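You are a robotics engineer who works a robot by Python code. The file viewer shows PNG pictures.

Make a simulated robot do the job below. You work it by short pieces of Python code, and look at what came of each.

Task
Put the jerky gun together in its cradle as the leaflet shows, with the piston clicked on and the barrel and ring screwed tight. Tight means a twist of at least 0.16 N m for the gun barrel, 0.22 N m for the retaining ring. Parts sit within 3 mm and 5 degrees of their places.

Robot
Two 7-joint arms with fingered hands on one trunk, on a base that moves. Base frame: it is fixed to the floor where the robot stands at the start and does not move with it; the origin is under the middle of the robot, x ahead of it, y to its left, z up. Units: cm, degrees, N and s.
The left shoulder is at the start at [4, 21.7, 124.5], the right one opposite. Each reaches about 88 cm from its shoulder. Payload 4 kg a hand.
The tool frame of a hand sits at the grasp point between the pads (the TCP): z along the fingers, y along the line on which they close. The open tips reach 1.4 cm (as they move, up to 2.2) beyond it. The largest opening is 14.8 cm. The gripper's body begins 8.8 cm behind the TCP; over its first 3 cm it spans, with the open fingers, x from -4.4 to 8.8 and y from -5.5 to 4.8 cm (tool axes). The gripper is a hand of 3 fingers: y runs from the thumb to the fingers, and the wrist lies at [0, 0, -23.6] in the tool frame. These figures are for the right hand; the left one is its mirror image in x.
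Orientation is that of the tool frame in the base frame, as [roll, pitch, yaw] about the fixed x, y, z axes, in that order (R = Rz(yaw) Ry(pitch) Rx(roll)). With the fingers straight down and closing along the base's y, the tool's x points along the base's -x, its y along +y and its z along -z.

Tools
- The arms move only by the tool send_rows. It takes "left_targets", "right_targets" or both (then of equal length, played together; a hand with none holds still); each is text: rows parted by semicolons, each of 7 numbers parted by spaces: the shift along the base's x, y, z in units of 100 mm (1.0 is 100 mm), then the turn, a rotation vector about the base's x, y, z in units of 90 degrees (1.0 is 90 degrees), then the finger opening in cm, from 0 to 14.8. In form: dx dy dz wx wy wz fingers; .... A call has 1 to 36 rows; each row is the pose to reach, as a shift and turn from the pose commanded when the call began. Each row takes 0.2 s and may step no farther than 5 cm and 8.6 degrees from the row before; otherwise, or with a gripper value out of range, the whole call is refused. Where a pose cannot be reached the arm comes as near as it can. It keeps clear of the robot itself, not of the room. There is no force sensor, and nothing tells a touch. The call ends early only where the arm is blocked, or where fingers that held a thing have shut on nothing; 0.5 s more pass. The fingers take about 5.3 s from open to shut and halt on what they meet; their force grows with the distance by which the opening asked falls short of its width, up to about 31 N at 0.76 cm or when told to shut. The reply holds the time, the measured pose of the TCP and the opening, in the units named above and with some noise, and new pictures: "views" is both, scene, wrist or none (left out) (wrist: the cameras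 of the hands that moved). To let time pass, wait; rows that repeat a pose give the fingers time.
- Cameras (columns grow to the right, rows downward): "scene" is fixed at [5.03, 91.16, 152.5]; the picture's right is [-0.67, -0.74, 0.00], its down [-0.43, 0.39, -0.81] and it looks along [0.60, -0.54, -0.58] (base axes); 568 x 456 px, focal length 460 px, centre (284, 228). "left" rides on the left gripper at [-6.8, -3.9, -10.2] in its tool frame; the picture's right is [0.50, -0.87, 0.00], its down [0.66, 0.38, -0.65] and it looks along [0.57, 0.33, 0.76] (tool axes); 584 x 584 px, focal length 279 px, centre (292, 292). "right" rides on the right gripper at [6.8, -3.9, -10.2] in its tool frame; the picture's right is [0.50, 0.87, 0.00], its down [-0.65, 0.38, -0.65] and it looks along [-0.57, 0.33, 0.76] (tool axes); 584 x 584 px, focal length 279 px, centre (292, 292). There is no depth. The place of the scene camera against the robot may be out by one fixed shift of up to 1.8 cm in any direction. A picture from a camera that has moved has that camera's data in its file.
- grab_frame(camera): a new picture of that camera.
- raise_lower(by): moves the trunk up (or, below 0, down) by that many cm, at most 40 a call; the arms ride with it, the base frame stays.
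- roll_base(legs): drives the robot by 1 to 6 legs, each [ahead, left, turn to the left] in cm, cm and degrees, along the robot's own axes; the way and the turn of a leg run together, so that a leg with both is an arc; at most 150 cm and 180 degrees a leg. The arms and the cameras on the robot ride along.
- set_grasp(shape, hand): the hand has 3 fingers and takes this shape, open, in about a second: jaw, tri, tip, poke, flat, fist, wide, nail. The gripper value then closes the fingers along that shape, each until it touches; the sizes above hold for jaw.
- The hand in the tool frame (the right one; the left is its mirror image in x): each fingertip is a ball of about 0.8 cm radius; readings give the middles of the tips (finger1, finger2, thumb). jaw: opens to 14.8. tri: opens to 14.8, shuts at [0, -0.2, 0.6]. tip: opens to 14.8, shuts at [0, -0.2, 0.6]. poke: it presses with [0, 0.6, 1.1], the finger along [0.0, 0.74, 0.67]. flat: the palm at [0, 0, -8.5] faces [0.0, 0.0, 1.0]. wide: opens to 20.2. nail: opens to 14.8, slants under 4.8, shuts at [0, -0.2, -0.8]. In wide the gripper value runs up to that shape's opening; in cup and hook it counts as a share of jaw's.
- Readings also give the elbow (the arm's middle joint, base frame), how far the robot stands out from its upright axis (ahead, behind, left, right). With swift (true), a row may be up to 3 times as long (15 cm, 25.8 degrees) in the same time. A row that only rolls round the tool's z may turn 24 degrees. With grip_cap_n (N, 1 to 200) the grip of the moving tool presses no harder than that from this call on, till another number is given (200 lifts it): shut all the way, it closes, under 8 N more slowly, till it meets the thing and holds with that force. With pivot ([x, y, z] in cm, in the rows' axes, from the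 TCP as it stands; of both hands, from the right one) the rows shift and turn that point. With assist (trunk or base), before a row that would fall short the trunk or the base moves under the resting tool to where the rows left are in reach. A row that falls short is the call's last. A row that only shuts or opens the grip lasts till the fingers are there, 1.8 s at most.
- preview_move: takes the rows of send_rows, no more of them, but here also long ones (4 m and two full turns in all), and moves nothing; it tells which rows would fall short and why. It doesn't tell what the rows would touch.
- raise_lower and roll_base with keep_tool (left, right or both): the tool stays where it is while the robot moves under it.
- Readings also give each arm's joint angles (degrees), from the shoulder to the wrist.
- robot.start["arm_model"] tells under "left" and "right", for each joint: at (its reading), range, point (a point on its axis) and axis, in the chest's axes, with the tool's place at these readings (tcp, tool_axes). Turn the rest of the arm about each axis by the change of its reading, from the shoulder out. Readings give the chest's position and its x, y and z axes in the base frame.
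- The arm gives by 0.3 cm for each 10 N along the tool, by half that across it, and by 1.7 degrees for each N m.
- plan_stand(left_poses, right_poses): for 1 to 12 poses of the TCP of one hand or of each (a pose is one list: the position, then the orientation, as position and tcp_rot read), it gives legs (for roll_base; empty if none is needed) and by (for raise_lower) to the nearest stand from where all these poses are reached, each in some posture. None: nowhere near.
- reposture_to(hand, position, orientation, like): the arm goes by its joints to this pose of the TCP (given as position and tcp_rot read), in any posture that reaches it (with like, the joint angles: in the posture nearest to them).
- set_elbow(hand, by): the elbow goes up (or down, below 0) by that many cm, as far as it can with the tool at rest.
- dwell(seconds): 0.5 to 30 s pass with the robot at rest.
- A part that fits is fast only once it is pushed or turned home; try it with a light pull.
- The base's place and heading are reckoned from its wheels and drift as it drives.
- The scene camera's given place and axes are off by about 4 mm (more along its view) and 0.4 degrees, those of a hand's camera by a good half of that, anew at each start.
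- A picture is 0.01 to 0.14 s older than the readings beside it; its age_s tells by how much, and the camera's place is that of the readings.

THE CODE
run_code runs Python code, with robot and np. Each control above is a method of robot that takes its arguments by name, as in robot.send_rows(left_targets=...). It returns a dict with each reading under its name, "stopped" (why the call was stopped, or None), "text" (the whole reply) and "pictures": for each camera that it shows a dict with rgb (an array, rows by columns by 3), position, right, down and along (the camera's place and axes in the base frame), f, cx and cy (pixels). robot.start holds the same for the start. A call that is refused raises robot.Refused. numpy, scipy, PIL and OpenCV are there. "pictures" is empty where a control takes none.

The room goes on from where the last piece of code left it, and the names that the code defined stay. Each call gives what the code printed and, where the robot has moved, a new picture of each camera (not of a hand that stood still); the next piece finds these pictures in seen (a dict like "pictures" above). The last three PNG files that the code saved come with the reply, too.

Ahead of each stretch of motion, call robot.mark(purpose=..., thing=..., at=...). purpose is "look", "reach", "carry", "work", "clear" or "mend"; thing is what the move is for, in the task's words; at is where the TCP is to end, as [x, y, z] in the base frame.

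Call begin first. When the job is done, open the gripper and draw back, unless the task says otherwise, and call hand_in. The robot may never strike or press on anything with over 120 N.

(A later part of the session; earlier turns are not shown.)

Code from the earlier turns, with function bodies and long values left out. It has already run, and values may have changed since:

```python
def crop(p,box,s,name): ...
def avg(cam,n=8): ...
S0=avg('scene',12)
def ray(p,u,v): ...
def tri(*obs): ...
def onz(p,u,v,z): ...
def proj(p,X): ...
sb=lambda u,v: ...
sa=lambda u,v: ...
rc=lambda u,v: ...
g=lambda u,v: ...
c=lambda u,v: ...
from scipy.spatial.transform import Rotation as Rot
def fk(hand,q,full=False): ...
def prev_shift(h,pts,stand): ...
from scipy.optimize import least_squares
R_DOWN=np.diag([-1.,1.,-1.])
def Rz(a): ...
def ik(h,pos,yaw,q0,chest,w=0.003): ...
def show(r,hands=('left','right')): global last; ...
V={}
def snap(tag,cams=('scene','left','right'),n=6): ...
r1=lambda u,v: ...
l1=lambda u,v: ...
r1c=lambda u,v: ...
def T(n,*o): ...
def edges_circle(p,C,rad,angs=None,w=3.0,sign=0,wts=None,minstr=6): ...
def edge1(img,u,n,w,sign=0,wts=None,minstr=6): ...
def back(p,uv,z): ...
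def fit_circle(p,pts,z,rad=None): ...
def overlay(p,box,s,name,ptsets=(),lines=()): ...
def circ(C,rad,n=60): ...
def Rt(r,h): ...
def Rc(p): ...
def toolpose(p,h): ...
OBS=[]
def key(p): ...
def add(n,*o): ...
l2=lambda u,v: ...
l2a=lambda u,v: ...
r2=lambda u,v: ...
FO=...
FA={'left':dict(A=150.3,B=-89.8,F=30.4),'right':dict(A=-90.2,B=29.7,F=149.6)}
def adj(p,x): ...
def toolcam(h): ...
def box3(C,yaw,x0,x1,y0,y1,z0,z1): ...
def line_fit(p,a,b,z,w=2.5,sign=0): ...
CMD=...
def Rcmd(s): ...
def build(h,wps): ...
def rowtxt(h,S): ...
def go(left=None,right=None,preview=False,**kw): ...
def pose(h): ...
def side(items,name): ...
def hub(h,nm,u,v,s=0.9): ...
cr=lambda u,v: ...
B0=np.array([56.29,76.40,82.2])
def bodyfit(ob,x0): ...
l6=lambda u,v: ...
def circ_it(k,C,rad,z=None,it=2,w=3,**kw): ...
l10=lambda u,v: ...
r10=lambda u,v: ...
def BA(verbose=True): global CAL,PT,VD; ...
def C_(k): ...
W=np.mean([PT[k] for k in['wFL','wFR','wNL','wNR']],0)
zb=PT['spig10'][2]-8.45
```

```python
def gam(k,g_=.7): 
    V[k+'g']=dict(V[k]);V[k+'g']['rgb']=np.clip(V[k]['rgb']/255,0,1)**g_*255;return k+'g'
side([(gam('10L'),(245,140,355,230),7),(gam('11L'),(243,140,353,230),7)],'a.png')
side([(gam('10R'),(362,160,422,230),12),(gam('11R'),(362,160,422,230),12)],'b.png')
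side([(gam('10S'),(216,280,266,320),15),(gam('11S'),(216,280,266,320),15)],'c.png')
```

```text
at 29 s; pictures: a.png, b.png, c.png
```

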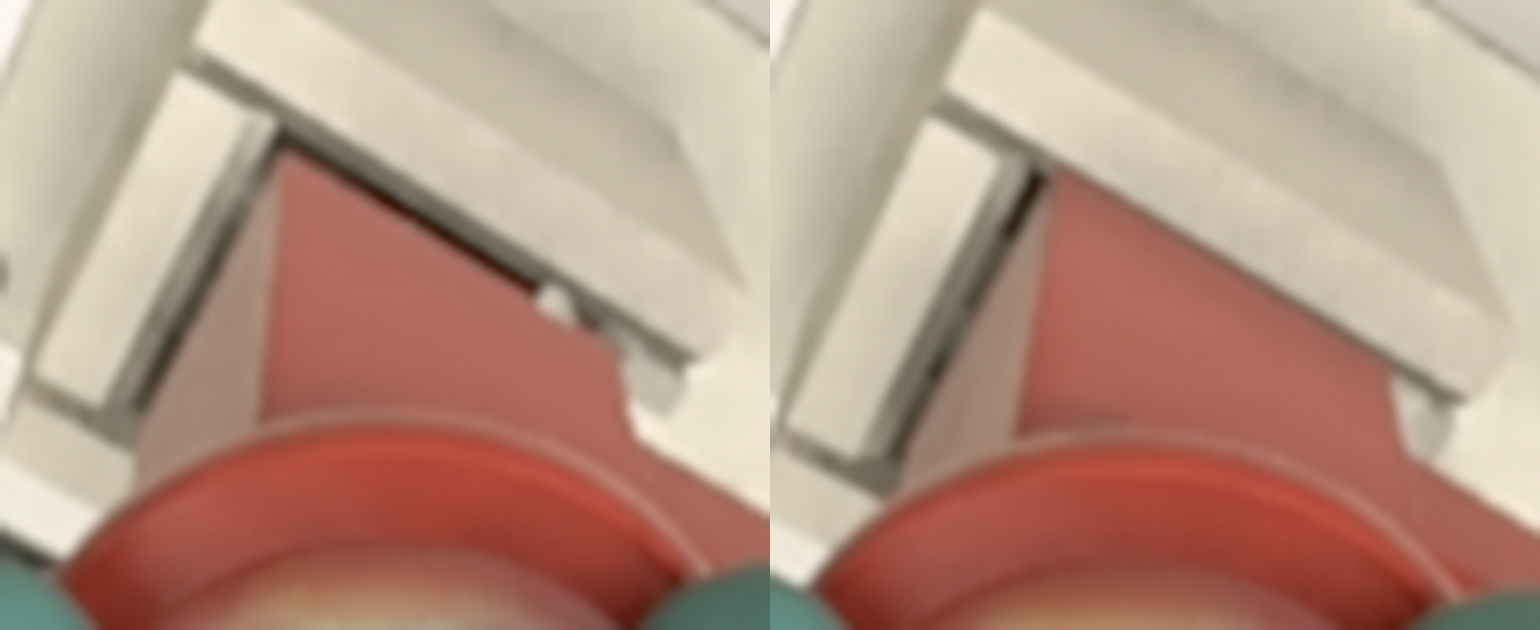

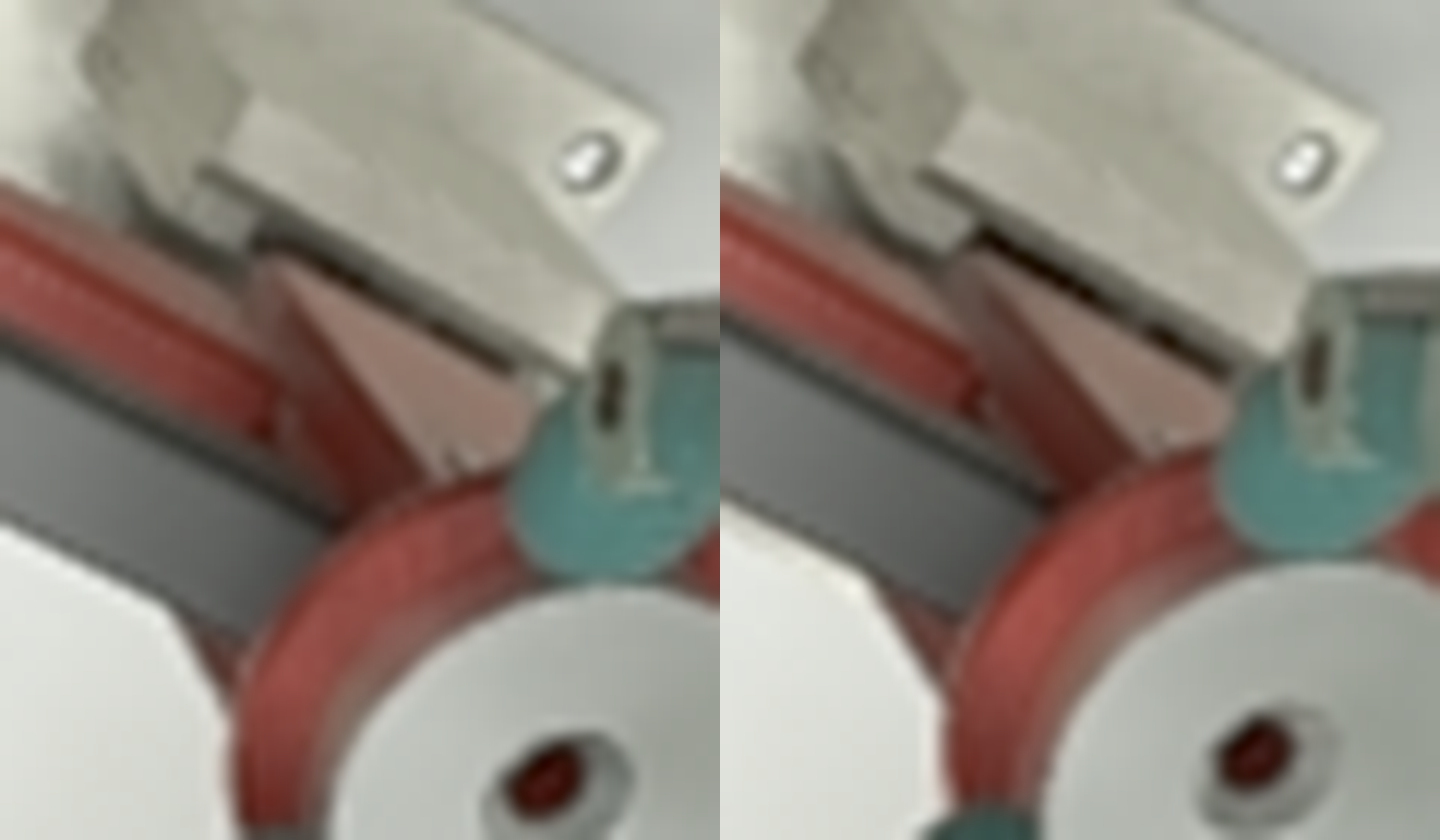

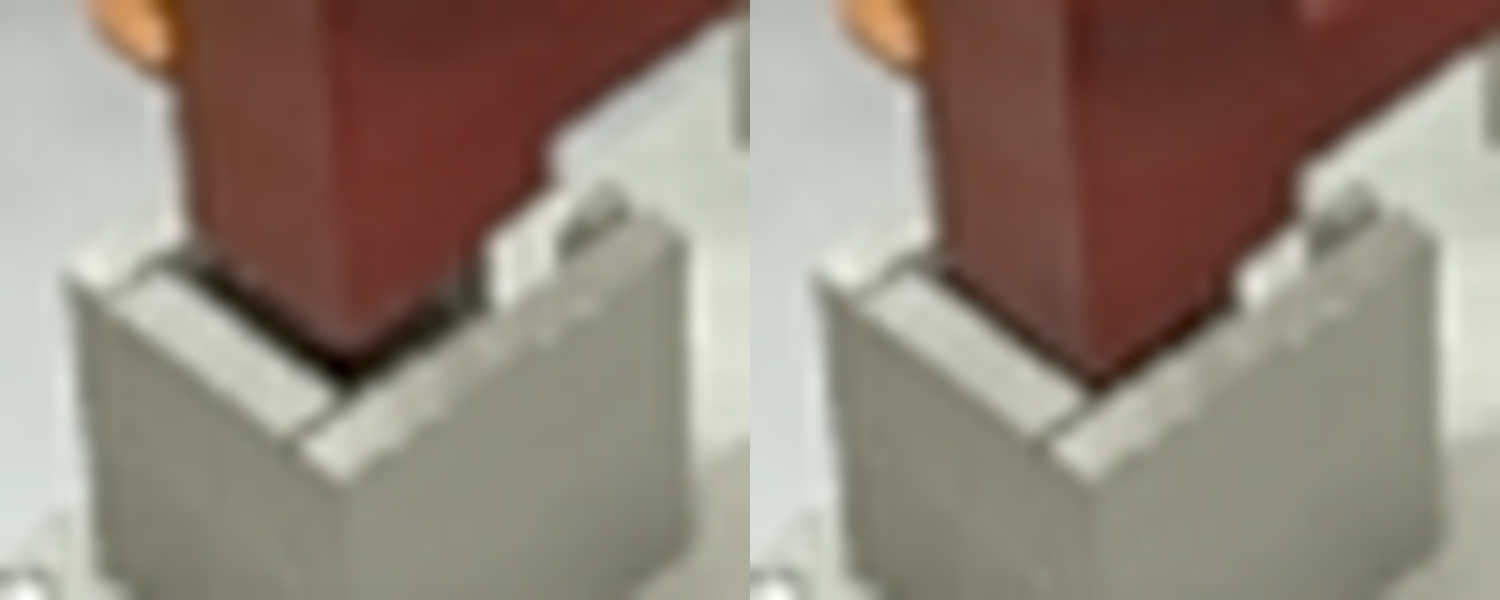

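```python
l11=lambda u,v:('11L',215+u/5,90+v/5); r11=lambda u,v:('11R',300+u/8,130+v/8)
add('screwD',l11(273,101));add('screwA',l11(112,474),r11(885,349));add('screwC',l11(1030,592));add('wFL',l11(293,252));add('wFR',l11(673,487));add('wNL',l11(125,607))
add('orange',r11(93,806),('11L',467.7,95.3));add('knob',('11L',179.7,33.5));add('spig11',l11(391,919),r11(861,752),('11S',210+(946-720)/8,250+103/8))
BA(False)
W=np.mean([PT[k] for k in['wFL','wFR','wNL','wNR']],0);print('W',W)
def loc(q,dz=0): return (Rz(3.7).T@(back(C_(q[0]),[q[1],q[2]],W[2]+dz)[0]-W)).round(2)
A10=lambda u,v:('10L',245+u/7,140+v/7);A11=lambda u,v:('11L',243+(u-770)/7,140+v/7)
B10=lambda u,v:('10R',362+u/12,160+v/12);B11=lambda u,v:('11R',362+(u-720)/12,160+v/12)
C10=lambda u,v:('10S',216+u/15,280+v/15);C11=lambda u,v:('11S',216+(u-750)/15,280+v/15)
print('back wall top',[loc(A11(*q)) for q in[(930,117),(1000,156),(857,458),(787,430)]],'chamfer low',loc(A11(1028,172),-.25))
print('side wall inner',loc(A11(945,88)),loc(A11(1465,398)),loc(B11(925,168)),loc(B11(1260,360)))
print('post',loc(A11(1455,410)),loc(A11(1432,463)),loc(A10(685,378)),loc(A10(663,420)),loc(A10(630,400)),loc(B11(975,222)),loc(B11(950,255)),loc(B10(258,222)),loc(B10(232,252)))
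r2c=lambda u,v:('2R',340+u/12,140+v/12)
print('post 2R',[loc(r2c(*q)) for q in [(455,428),(513,460),(492,490),(432,460),(310,648),(368,678),(348,707),(290,680)]])
def bodyfit2(ob):
    def f(x): return np.r_[np.concatenate([proj(C_(k),W+Rz(3.7)@(x[:3]+Rot.from_euler('xyz',x[3:6],degrees=True).apply(X if len(X)==3 else [X[0]*x[6],X[1]*x[7],0])))-[u,v] for X,(k,u,v) in ob])]
    s=least_squares(f,[0,0,1,0,0,0,1.7,1.9]);print(s.x.round(2),s.fun.round(1));return s.x
bodyfit2([((1,1),A10(285,146)),((1,-1),A10(615,345)),((-1,-1),B10(272,252)),((-1,1),C10(347,355)),((1,1),C10(190,235)),((-1,-1),C10(557,185)),([0,0,8.45],l10(437,724)),([0,0,8.45],r10(711,757)),([0,-11.32,5.55],r10(194,452))])
xb=bodyfit2([((1,1),A11(1058,170)),((1,-1),A11(1388,368)),((-1,-1),B11(973,245)),((-1,1),C11(1098,380)),((1,1),C11(940,262)),((-1,-1),C11(1305,212)),([0,0,8.45],l11(391,919)),([0,0,8.45],r11(861,752)),([0,-11.32,5.55],r11(189,343))])
```

```text
cost 47.76271376008707 323 171 {'L': array([-0.26,  0.13, -0.25,  0.08, -0.1 ,  0.23]), 'R': array([ 0.15, -0.09,  0.09,  0.04, -0.17, -0.49]), 'S': array([-1.32,  0.25,  0.95, -0.19,  0.68,  0.04])} sd [0.03 0.1  0.12 0.12 0.11 0.08 0.03 0.1  0.11 0.11 0.1  0.09] base [-0.11 -0.48  0.29]
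big []
W [59.12865462 54.0131159  88.470424  ]
back wall top [array([1.61, 2.97, 0.  ]), array([1.62, 2.25, 0.  ]), array([-1.7,  2.2,  0. ]), array([-1.78,  2.95,  0.  ])] chamfer low [ 1.56  1.93 -0.25]
side wall inner [1.9  2.96 0.  ] [ 1.86 -2.93  0.  ] [-1.85 -2.92  0.  ] [-1.85  1.98  0.  ]
post [ 1.71 -2.91  0.  ] [ 1.13 -3.03  0.  ] [ 1.62 -2.94  0.  ] [ 1.14 -3.01  0.  ] [ 1.14 -2.58  0.  ] [-1.62 -2.03  0.  ] [-1.19 -2.05  0.  ] [-1.6  -2.04  0.  ] [-1.19 -2.09  0.  ]
post 2R [array([-1.59, -2.98,  0.  ]), array([-1.59, -2.16,  0.  ]), array([-1.21, -2.16,  0.  ]), array([-1.18, -2.99,  0.  ]), array([ 1.24, -2.93,  0.  ]), array([ 1.23, -2.1 ,  0.  ]), array([ 1.63, -2.09,  0.  ]), array([ 1.67, -2.92,  0.  ])]
[ 0.09 -0.01  0.88  0.02 -1.25  1.27  1.66  1.88] [-0.5  0.7  0.5 -0.1  0.7  0.4  0.2 -0.9 -1.2 -1.6  0.4  0.2 -0.2 -0.7
 -0.3 -1.2 -0.1 -0.1]
[ 0.19 -0.09  0.28 -1.68 -2.19  0.05  1.64  1.86] [-0.3  0.3  0.   0.2  0.3  0.1 -0.  -0.6 -0.8 -1.7  0.5  0.2 -0.3 -0.6
 -0.2 -0.9 -0.5 -0.1]
at 29 s; pictures: none, as the robot has not moved
```

```python
def rpose(r,h):
    R=Rt(r,h);z=R[:,2];tilt=np.degrees([z[1],-z[0]]);Ry=Rot.from_rotvec(np.radians([*tilt,0])).as_matrix().T@R@R_DOWN.T
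    return np.array(r[h+'_position']),tilt,np.degrees(np.arctan2(Ry[1,0],Ry[0,0]))
import time
def pose(h,n=8):
    L=[]
    for i in range(n):
        p,R=toolpose(robot.grab_frame(camera=h)['pictures'][h],h);z=R[:,2]
        tilt=np.degrees([z[1],-z[0]]);Ry=Rot.from_rotvec(np.radians([*tilt,0])).as_matrix().T@R@R_DOWN.T
        L.append([*p,*tilt,np.degrees(np.arctan2(Ry[1,0],Ry[0,0]))])
    p,t,y=rpose(last,h);L.append([*p,*t,y])
    L=np.unique(np.array(L),axis=0);L[:,5]=CMD[h]['yaw']+(L[:,5]-CMD[h]['yaw']+180)%360-180;m=L.mean(0);p,tilt,yaw=m[:3],m[3:5],m[5]
    print(h,len(L),'at',p.round(3),'tilt',tilt.round(2),'yaw %.2f'%yaw,'| err',(p-CMD[h]['p']).round(3),(tilt-CMD[h]['tilt']).round(2),'%.2f'%(yaw-CMD[h]['yaw']))
    return p,tilt,yaw
print(Rz(3.7).T@(PT['spig11']-W),Rz(3.7).T@(PT['spig10']-W))
p,t,y=pose('left');CMD['left']=dict(p=p,yaw=y,w=3.6,tilt=t)
robot.mark(purpose='mend',thing='gun body',at=[59.25,54.0,93.6])
go(left=[dict(d=[.07,-.03,0],tilt=t+[1.5,1.5],yaw=y-.1,n=2),dict(d=[0,0,-.9],n=4)]);pose('left');snap('12')
side([(gam('11L'),(243,130,353,230),7),(gam('12L'),(243,130,353,230),7)],'a.png')
side([(gam('11R'),(362,160,422,230),12),(gam('12R'),(362,160,422,230),12)],'b.png')
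side([(gam('11S'),(216,280,266,320),15),(gam('12S'),(216,280,266,320),15)],'c.png')
```

```text
[-0.09084362  0.17580211  8.82896804] [-0.02888854  0.01653244  9.48811851]
left 2 at [59.243 54.038 97.435] tilt [-0.51 -0.6 ] yaw 63.18 | err [ 0.123 -0.022  3.535] [-0.56 -0.6 ] 0.28
t 30.1 stopped None
left [59.36, 54.09, 97.48] [179.4, 0.2, -116.9] w 4.32 q [95.6, 41.4, -104.6, 127.5, -121.7, 95.0, 30.6] tips [[-2.52, 1.56, 0.53], [2.42, 1.7, 0.65], [-0.01, -2.41, 0.46]]
left 2 at [59.253 54.042 97.412] tilt [0.46 0.44] yaw 63.10 | err [-0.06   0.034  0.877] [-0.53 -0.46] 0.02
at 30 s; pictures: scene, a.png, b.png, c.png
```

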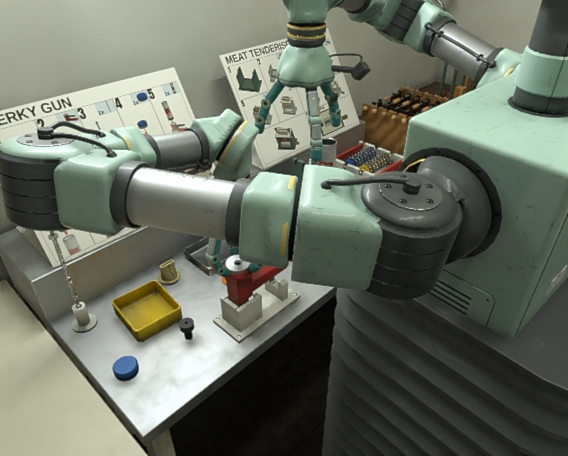

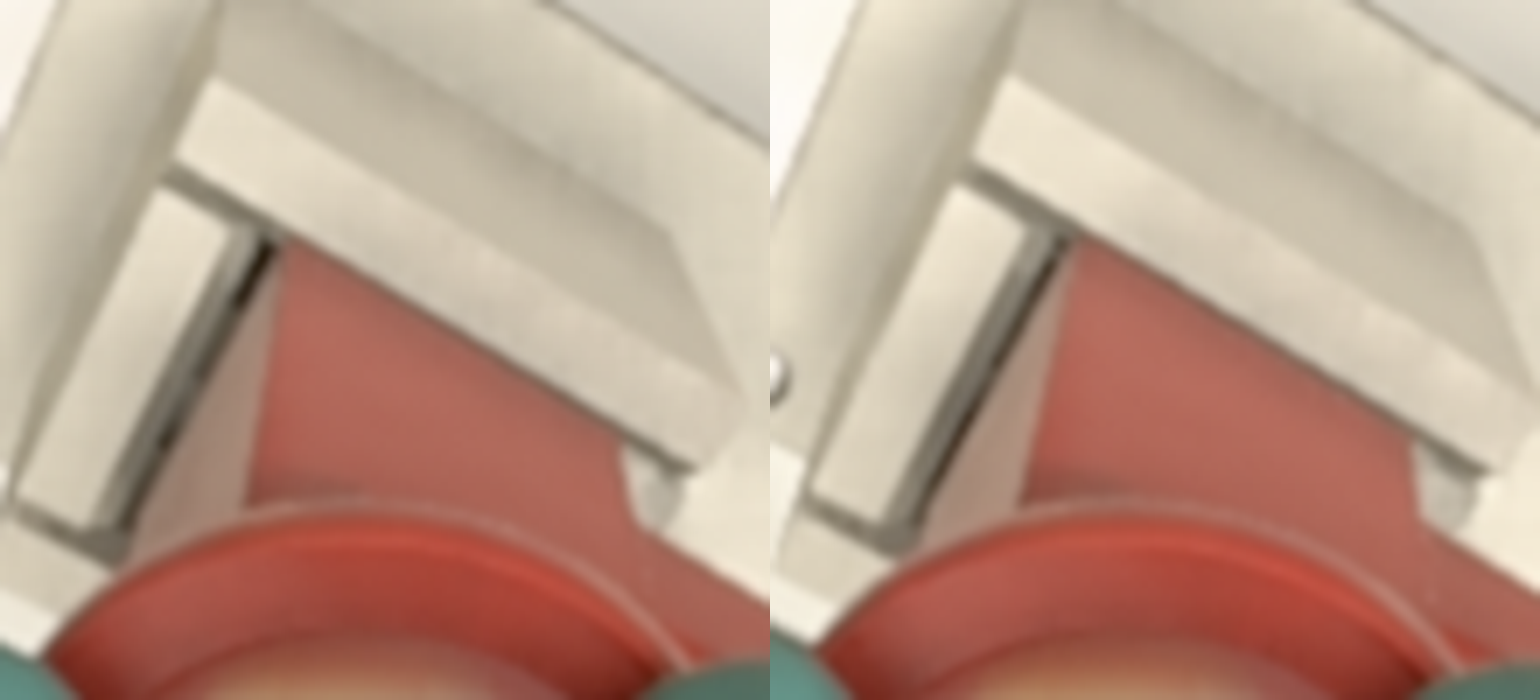

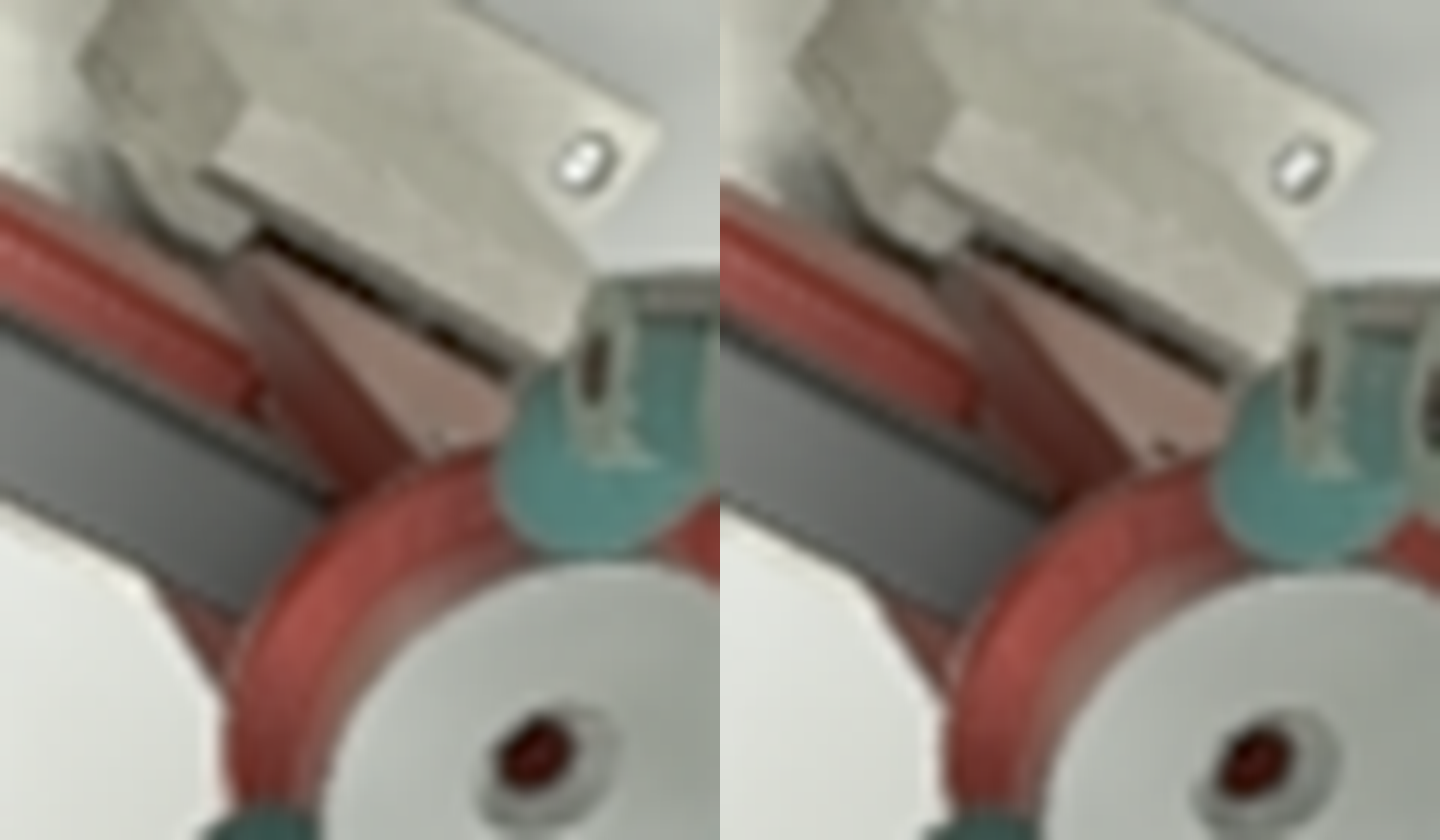

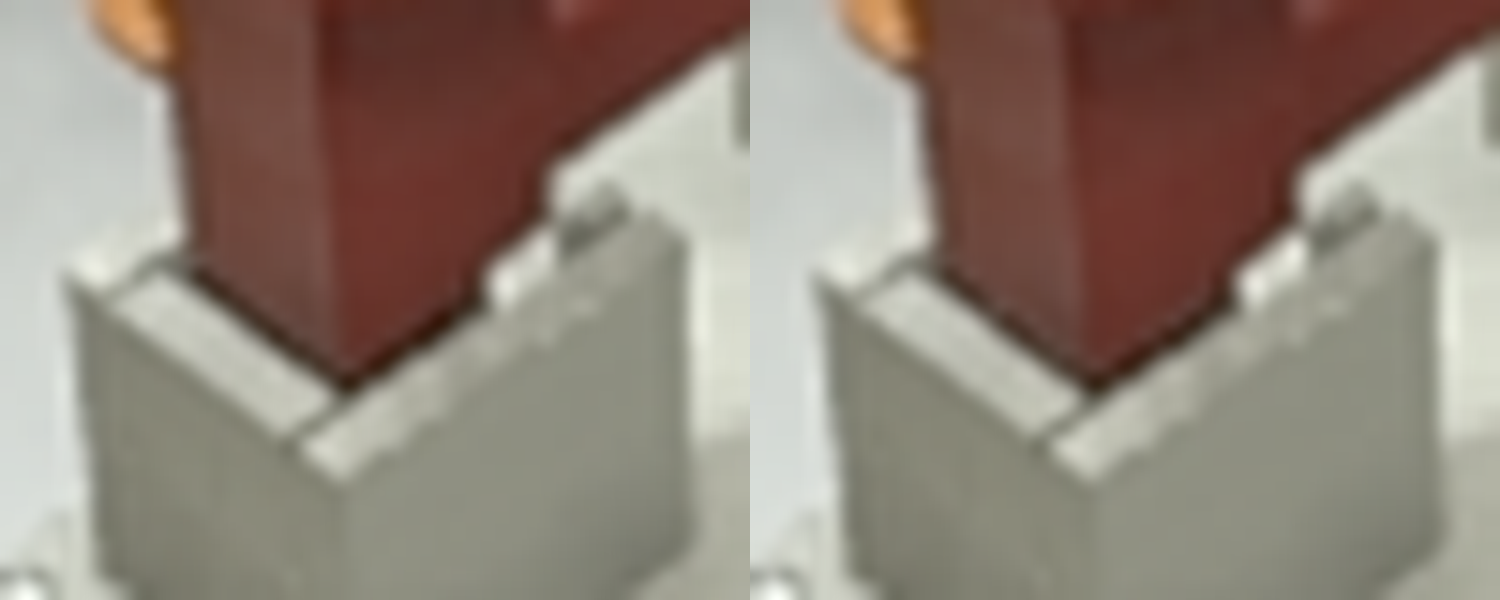

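```python
go(left=[dict(d=[0,0.03,1.15],n=3)]);pose('left');snap('13')
side([(gam('12L'),(243,130,353,230),7),(gam('13L'),(243,130,353,230),7)],'a.png')
side([(gam('12R'),(362,160,422,230),12),(gam('13R'),(362,160,422,230),12)],'b.png')
side([(gam('12S'),(216,280,266,320),15),(gam('13S'),(216,280,266,320),15)],'c.png')
```

```text
t 31.3 stopped None
left [59.3, 54.11, 97.8] [178.8, 0.3, -117.0] w 4.2 q [96.0, 41.2, -104.6, 127.8, -121.2, 95.7, 30.6] tips [[-2.53, 1.54, 0.64], [2.56, 1.49, 0.65], [0.02, -2.66, 0.46]]
left 2 at [59.274 54.058 97.7  ] tilt [0.84 0.92] yaw 63.08 | err [-0.039  0.02   0.015] [-0.15  0.01] -0.00
at 31 s; pictures: scene, a.png, b.png, c.png
```

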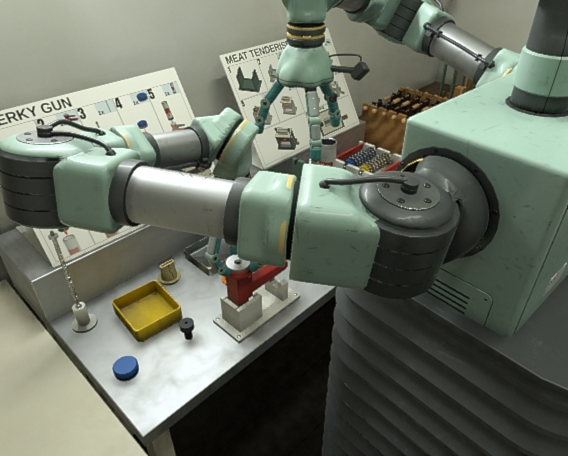

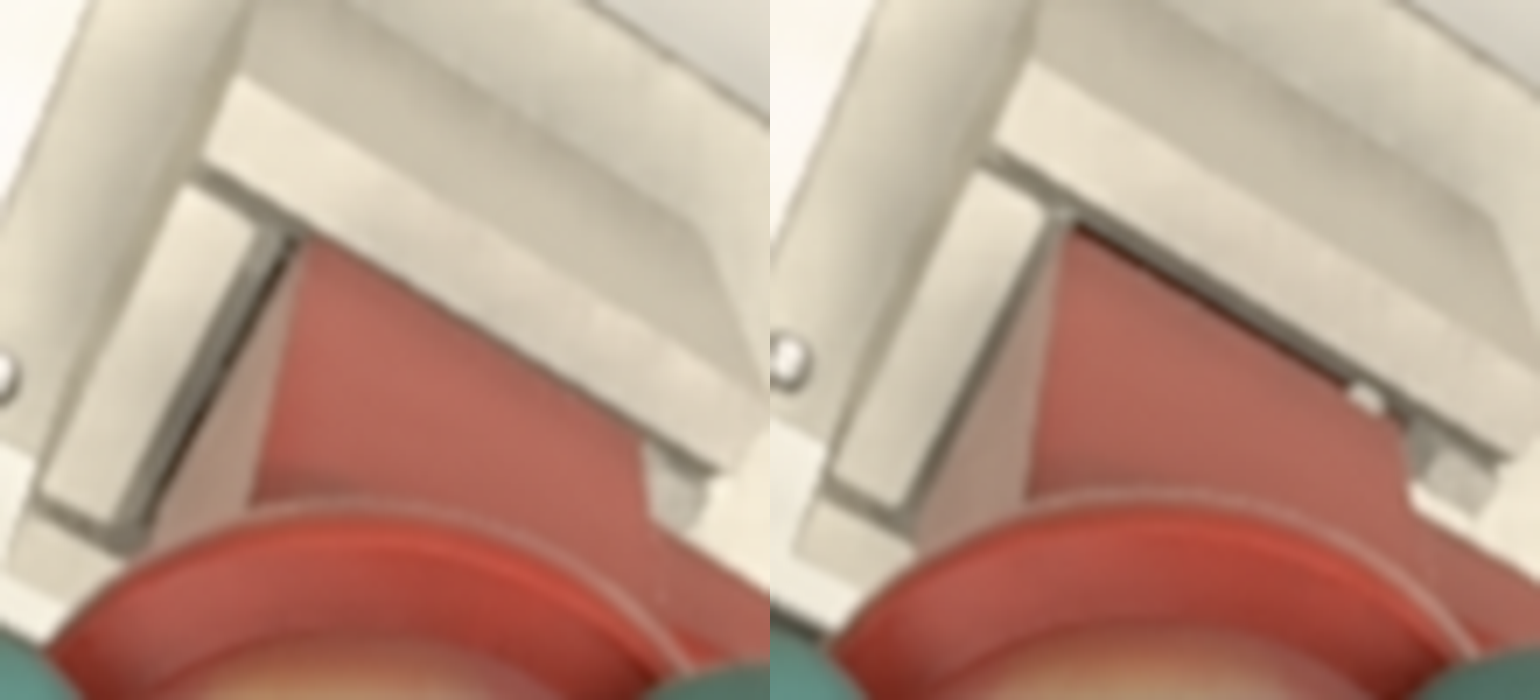

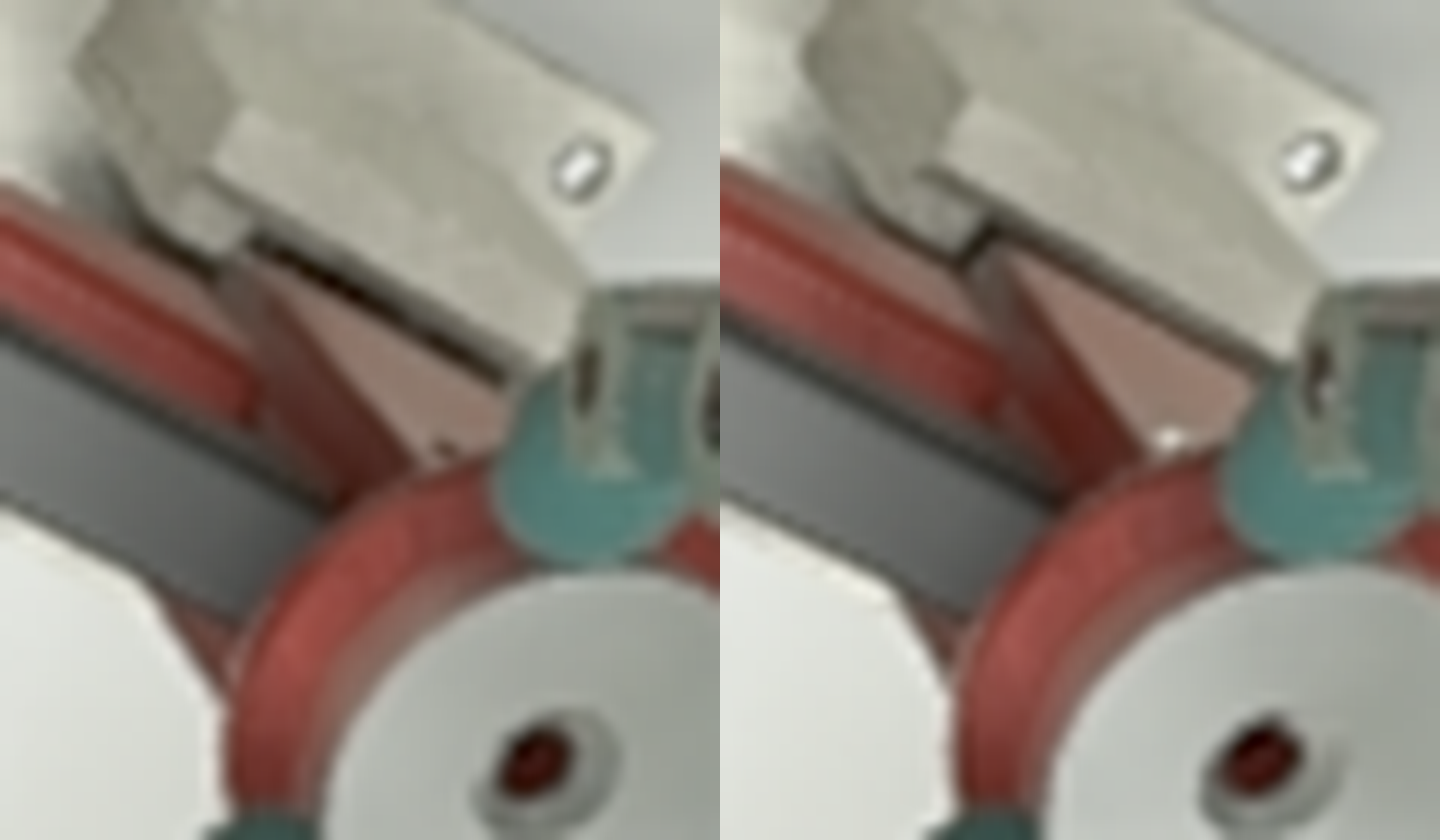

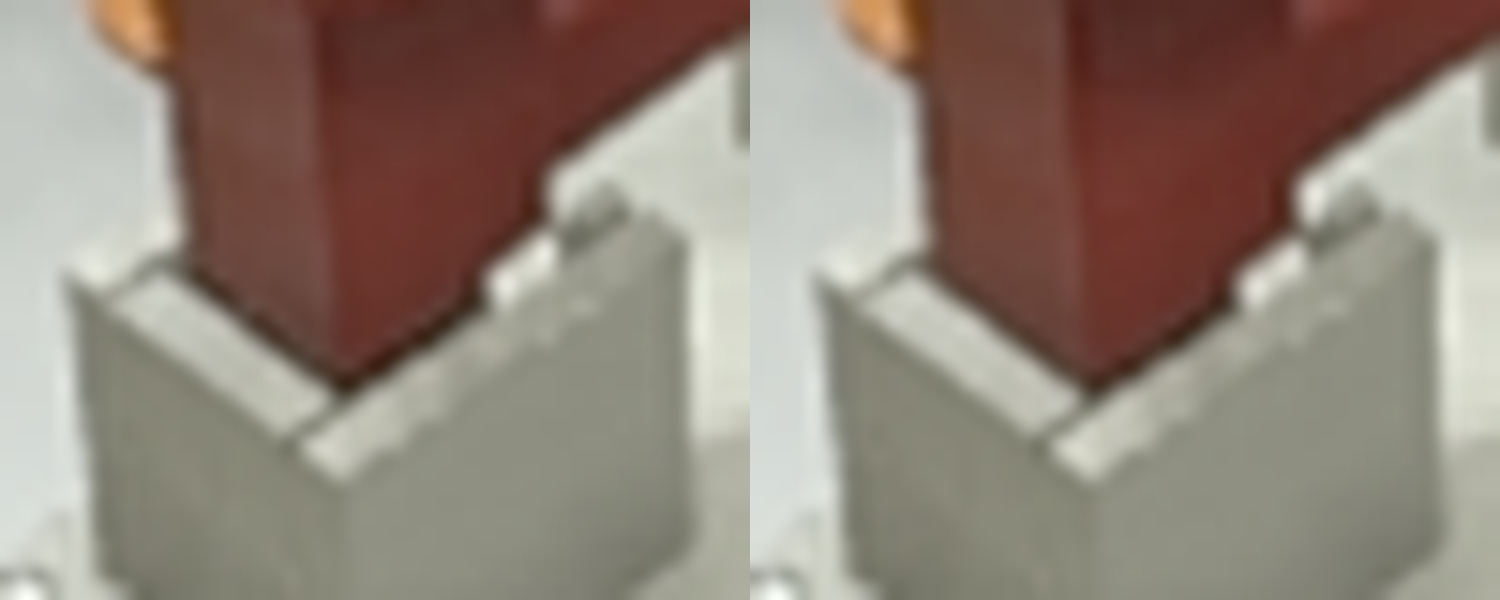

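```python
go(left=[dict(d=[0,0,-.9],n=4)]);p,t,y=pose('left')
if p[2]-CMD['left']['p'][2]<.2:
    go(left=[dict(p=[59.16,54.06,95.6],tilt=[.4,.4],n=4)]);p,t,y=pose('left')
snap('14')
side([(gam('13L'),(243,130,353,230),7),(gam('14L'),(243,130,353,230),7)],'a.png')
side([('14R',(300,130,440,260),6),('14S',(210,250,300,345),8)],'b.png')
```

```text
t 32.5 stopped None
left [59.26, 54.1, 96.84] [178.7, 0.2, -116.9] w 4.2 q [94.9, 41.1, -105.1, 127.3, -122.1, 94.9, 30.6] tips [[-2.53, 1.54, 0.64], [2.56, 1.49, 0.65], [0.02, -2.66, 0.46]]
left 2 at [59.241 54.1   96.743] tilt [0.79 1.07] yaw 63.10 | err [-0.072  0.062 -0.042] [-0.21  0.17] 0.02
t 33.8 stopped None
left [59.13, 54.07, 95.7] [179.1, 0.1, -116.9] w 4.2 q [93.3, 41.4, -105.6, 127.7, -124.1, 93.7, 31.7] tips [[-2.53, 1.54, 0.64], [2.56, 1.49, 0.65], [0.02, -2.66, 0.46]]
left 2 at [59.097 54.1   95.636] tilt [0.44 0.64] yaw 63.12 | err [-0.063  0.04   0.036] [0.04 0.24] 0.05
at 34 s; pictures: scene, left, a.png, b.png
```

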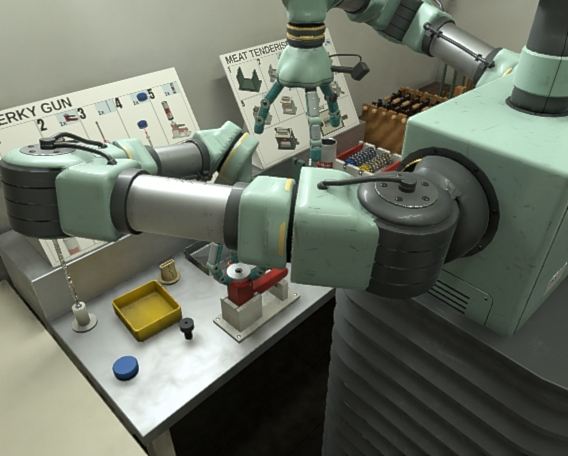

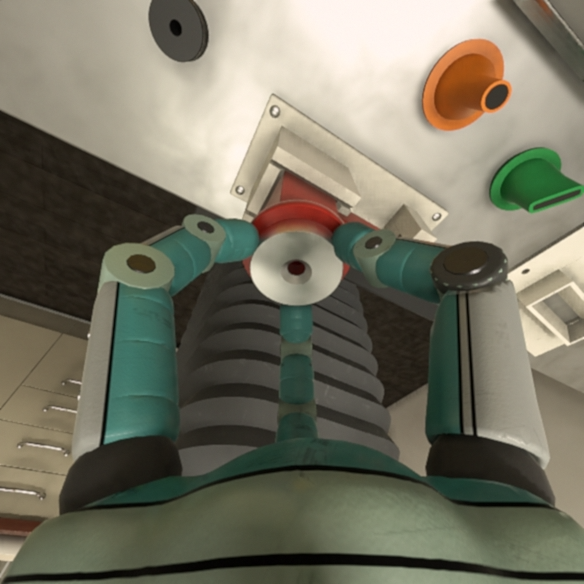

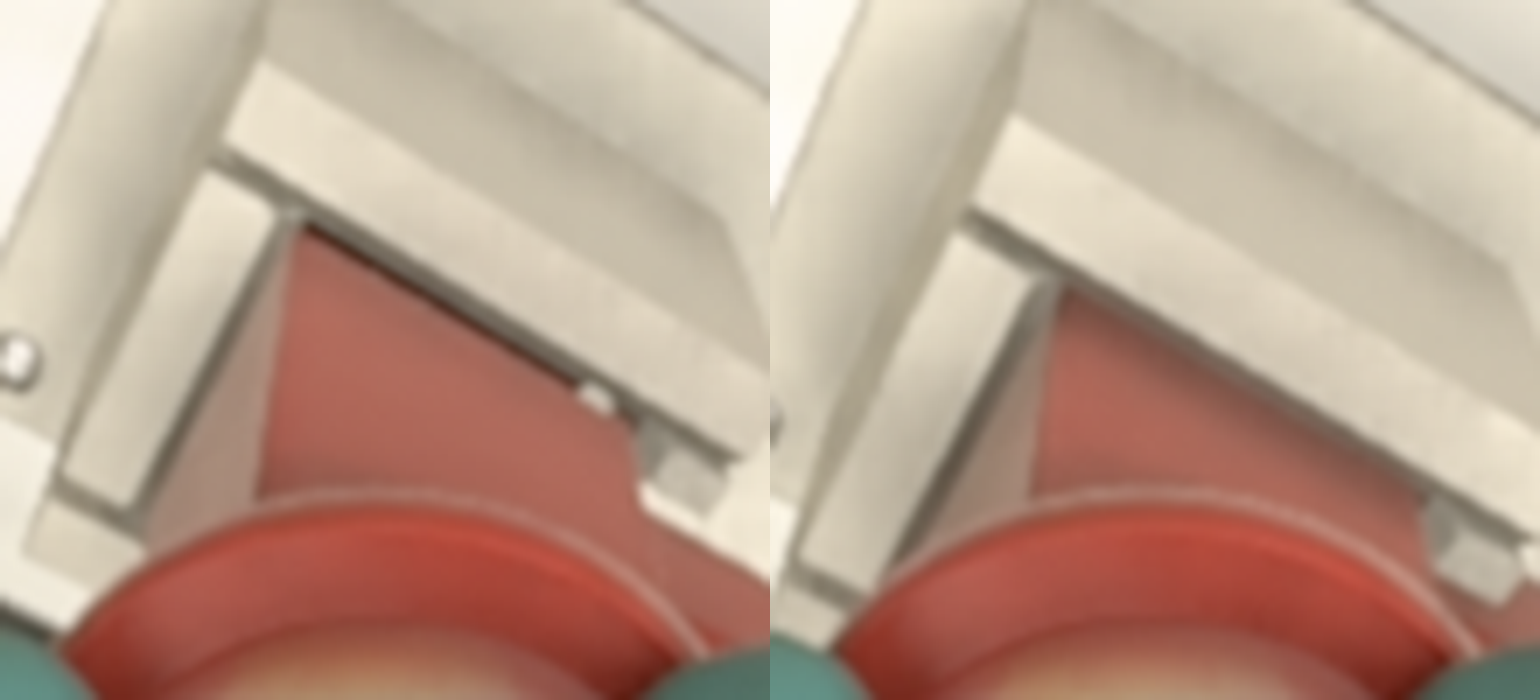

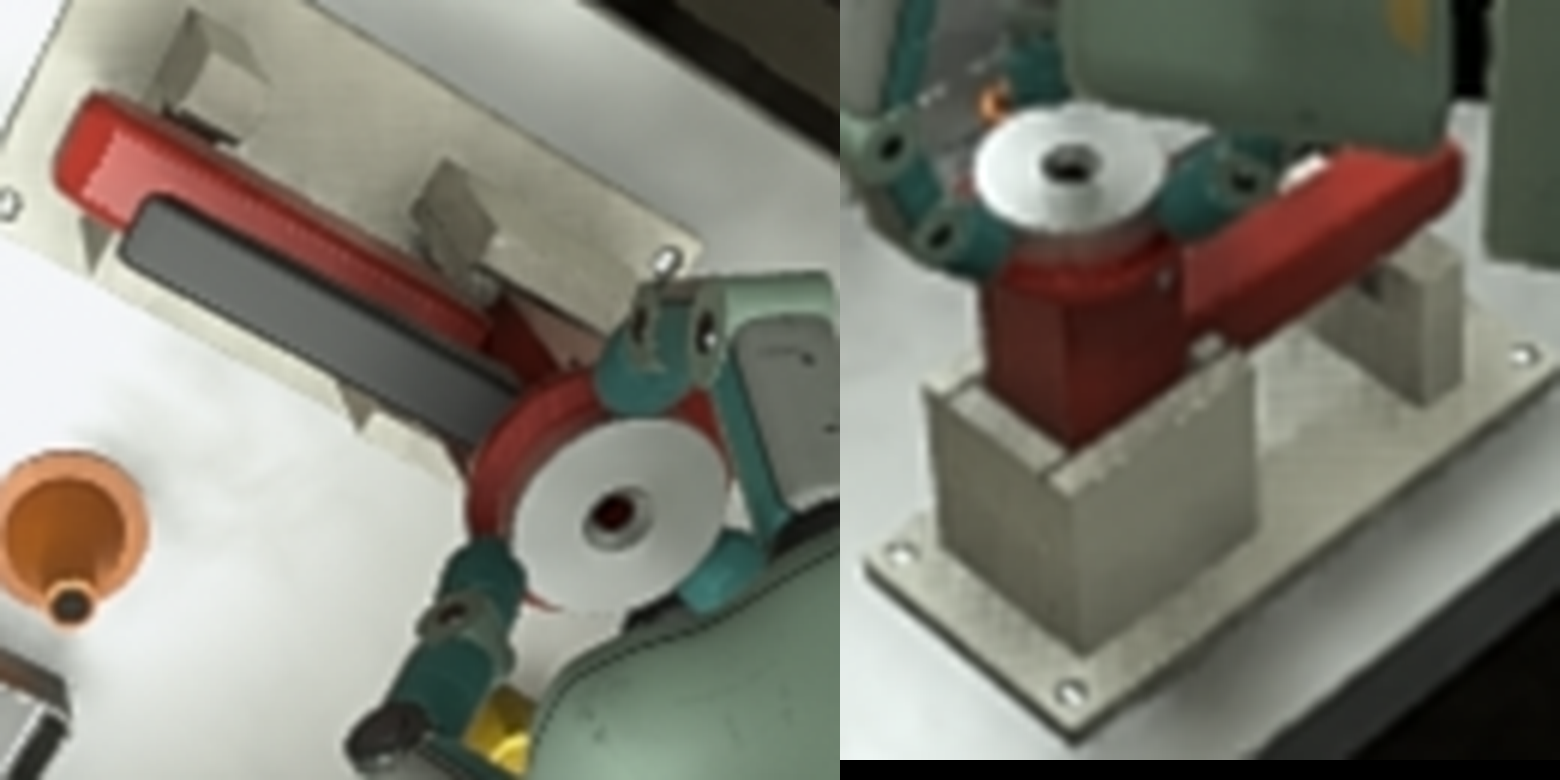

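```python
def descend(h,zmin,step=.7,thr=.25,n=2,**kw):
    while CMD[h]['p'][2]>zmin+1e-6:
        go(**{h:[dict(z=max(zmin,CMD[h]['p'][2]-step),n=n,**kw)]});p,t,y=pose(h)
        if p[2]-CMD[h]['p'][2]>thr: return True
    return False
robot.mark(purpose='carry',thing='gun body',at=[59.16,54.06,93.3])
print(descend('left',92.4,step=.8,n=3,tilt=[.3,.3],yaw=63.3))
snap('15')
side([('15R',(300,130,440,260),6),('15S',(210,250,300,345),8)],'b.png')
```

```text
t 34.7 stopped None
left [59.25, 54.27, 95.03] [179.1, 0.1, -116.9] w 4.2 q [92.5, 41.4, -106.0, 127.4, -124.8, 93.2, 31.8] tips [[-2.53, 1.54, 0.64], [2.56, 1.49, 0.65], [0.02, -2.66, 0.46]]
left 2 at [59.199 54.227 94.934] tilt [0.43 0.66] yaw 63.13 | err [0.039 0.167 0.134] [0.13 0.36] -0.17
t 35.6 stopped None
left [59.16, 54.1, 94.74] [179.1, 0.2, -116.9] w 4.26 q [92.1, 41.2, -106.1, 127.0, -125.1, 93.0, 31.8] tips [[-2.51, 1.45, 0.6], [2.46, 1.39, 0.7], [-0.03, -2.66, 0.56]]
left 2 at [59.123 54.092 94.722] tilt [0.53 0.7 ] yaw 63.13 | err [-0.037  0.032  0.722] [0.23 0.4 ] -0.17
True
at 36 s; pictures: scene, left, b.png
```

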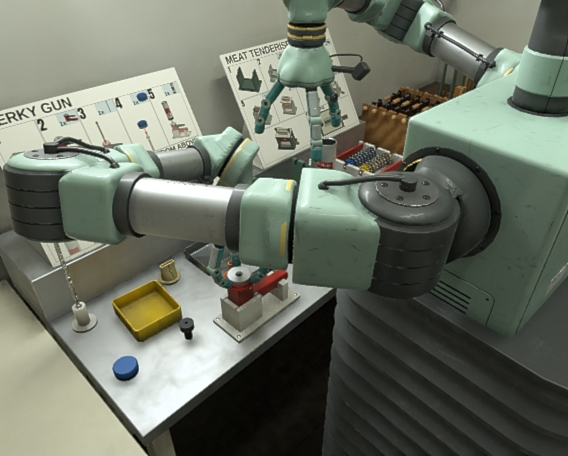

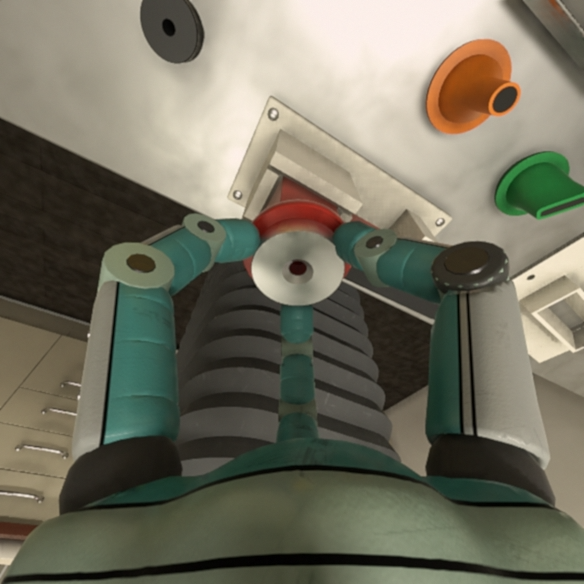

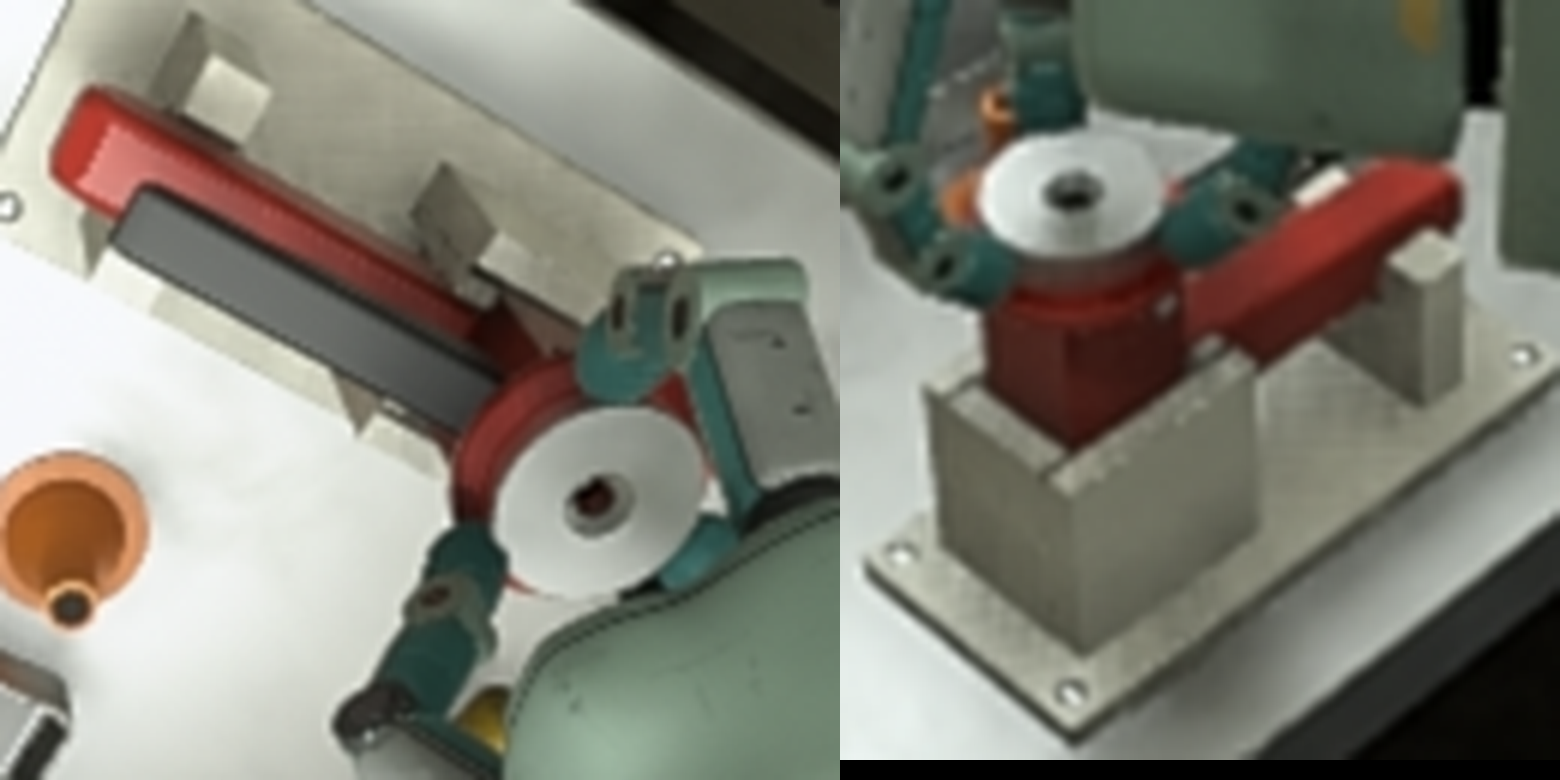

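```python
zf=W[2]-2.7
mod=box3(W,3.7,-1.65,1.65,-1.97,1.97,zf,W[2]-.25)[:2]+box3(W,3.7,.7,1.65,-1.97,1.97,82.7,zf)[:2]
overlay(V[gam('2R')],(340,140,440,235),11,'a.png',lines=[proj(C_('2R'),m) for m in mod])
overlay(V[gam('0S')],(215,265,295,335),14,'b.png',lines=[proj(C_('0S'),m) for m in mod])
fb=onz(C_('0S'),*c(785,660)[1:],82.7);print('fork base corner',Rz(3.7).T@(fb-W))
def onplane(q,P0,n):
    o,d=ray(C_(q[0] if isinstance(q[0],str) else key(q[0])),q[1],q[2]);return o+d*((P0-o)@n)/(d@n)
for q in [c(725,530),c(657,478),c(778,503)]: print(Rz(3.7).T@(onplane(q,fb,Rz(3.7)[:,1])-W))
print('handle underside above table',onplane(g(590,812),B0+Rz(3.7)@[-1.0,0,0],Rz(3.7)[:,0])-B0,onplane(g(900,575),B0+Rz(3.7)@[-1.0,0,0],Rz(3.7)[:,0])-B0,onplane(g(585,855),B0+Rz(3.7)@[-1.6,0,0],Rz(3.7)[:,0])-B0)
crop(S0,(115,160,175,220),14,'c.png')
```

```text
fork base corner [-2.73196709 -9.10579571 -5.770424  ]
[-0.97951521 -9.10579571 -3.20803424]
[ 1.02421488 -9.10579571 -3.03173615]
[-2.49976797 -9.10579571 -1.45353337]
handle underside above table [-0.84580481 -2.41674565 -0.37575597] [-0.36049852 -9.92143175 -0.21034873] [-1.48057395 -1.89846187 -0.55910866]
at 36 s; pictures: a.png, b.png, c.png
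```

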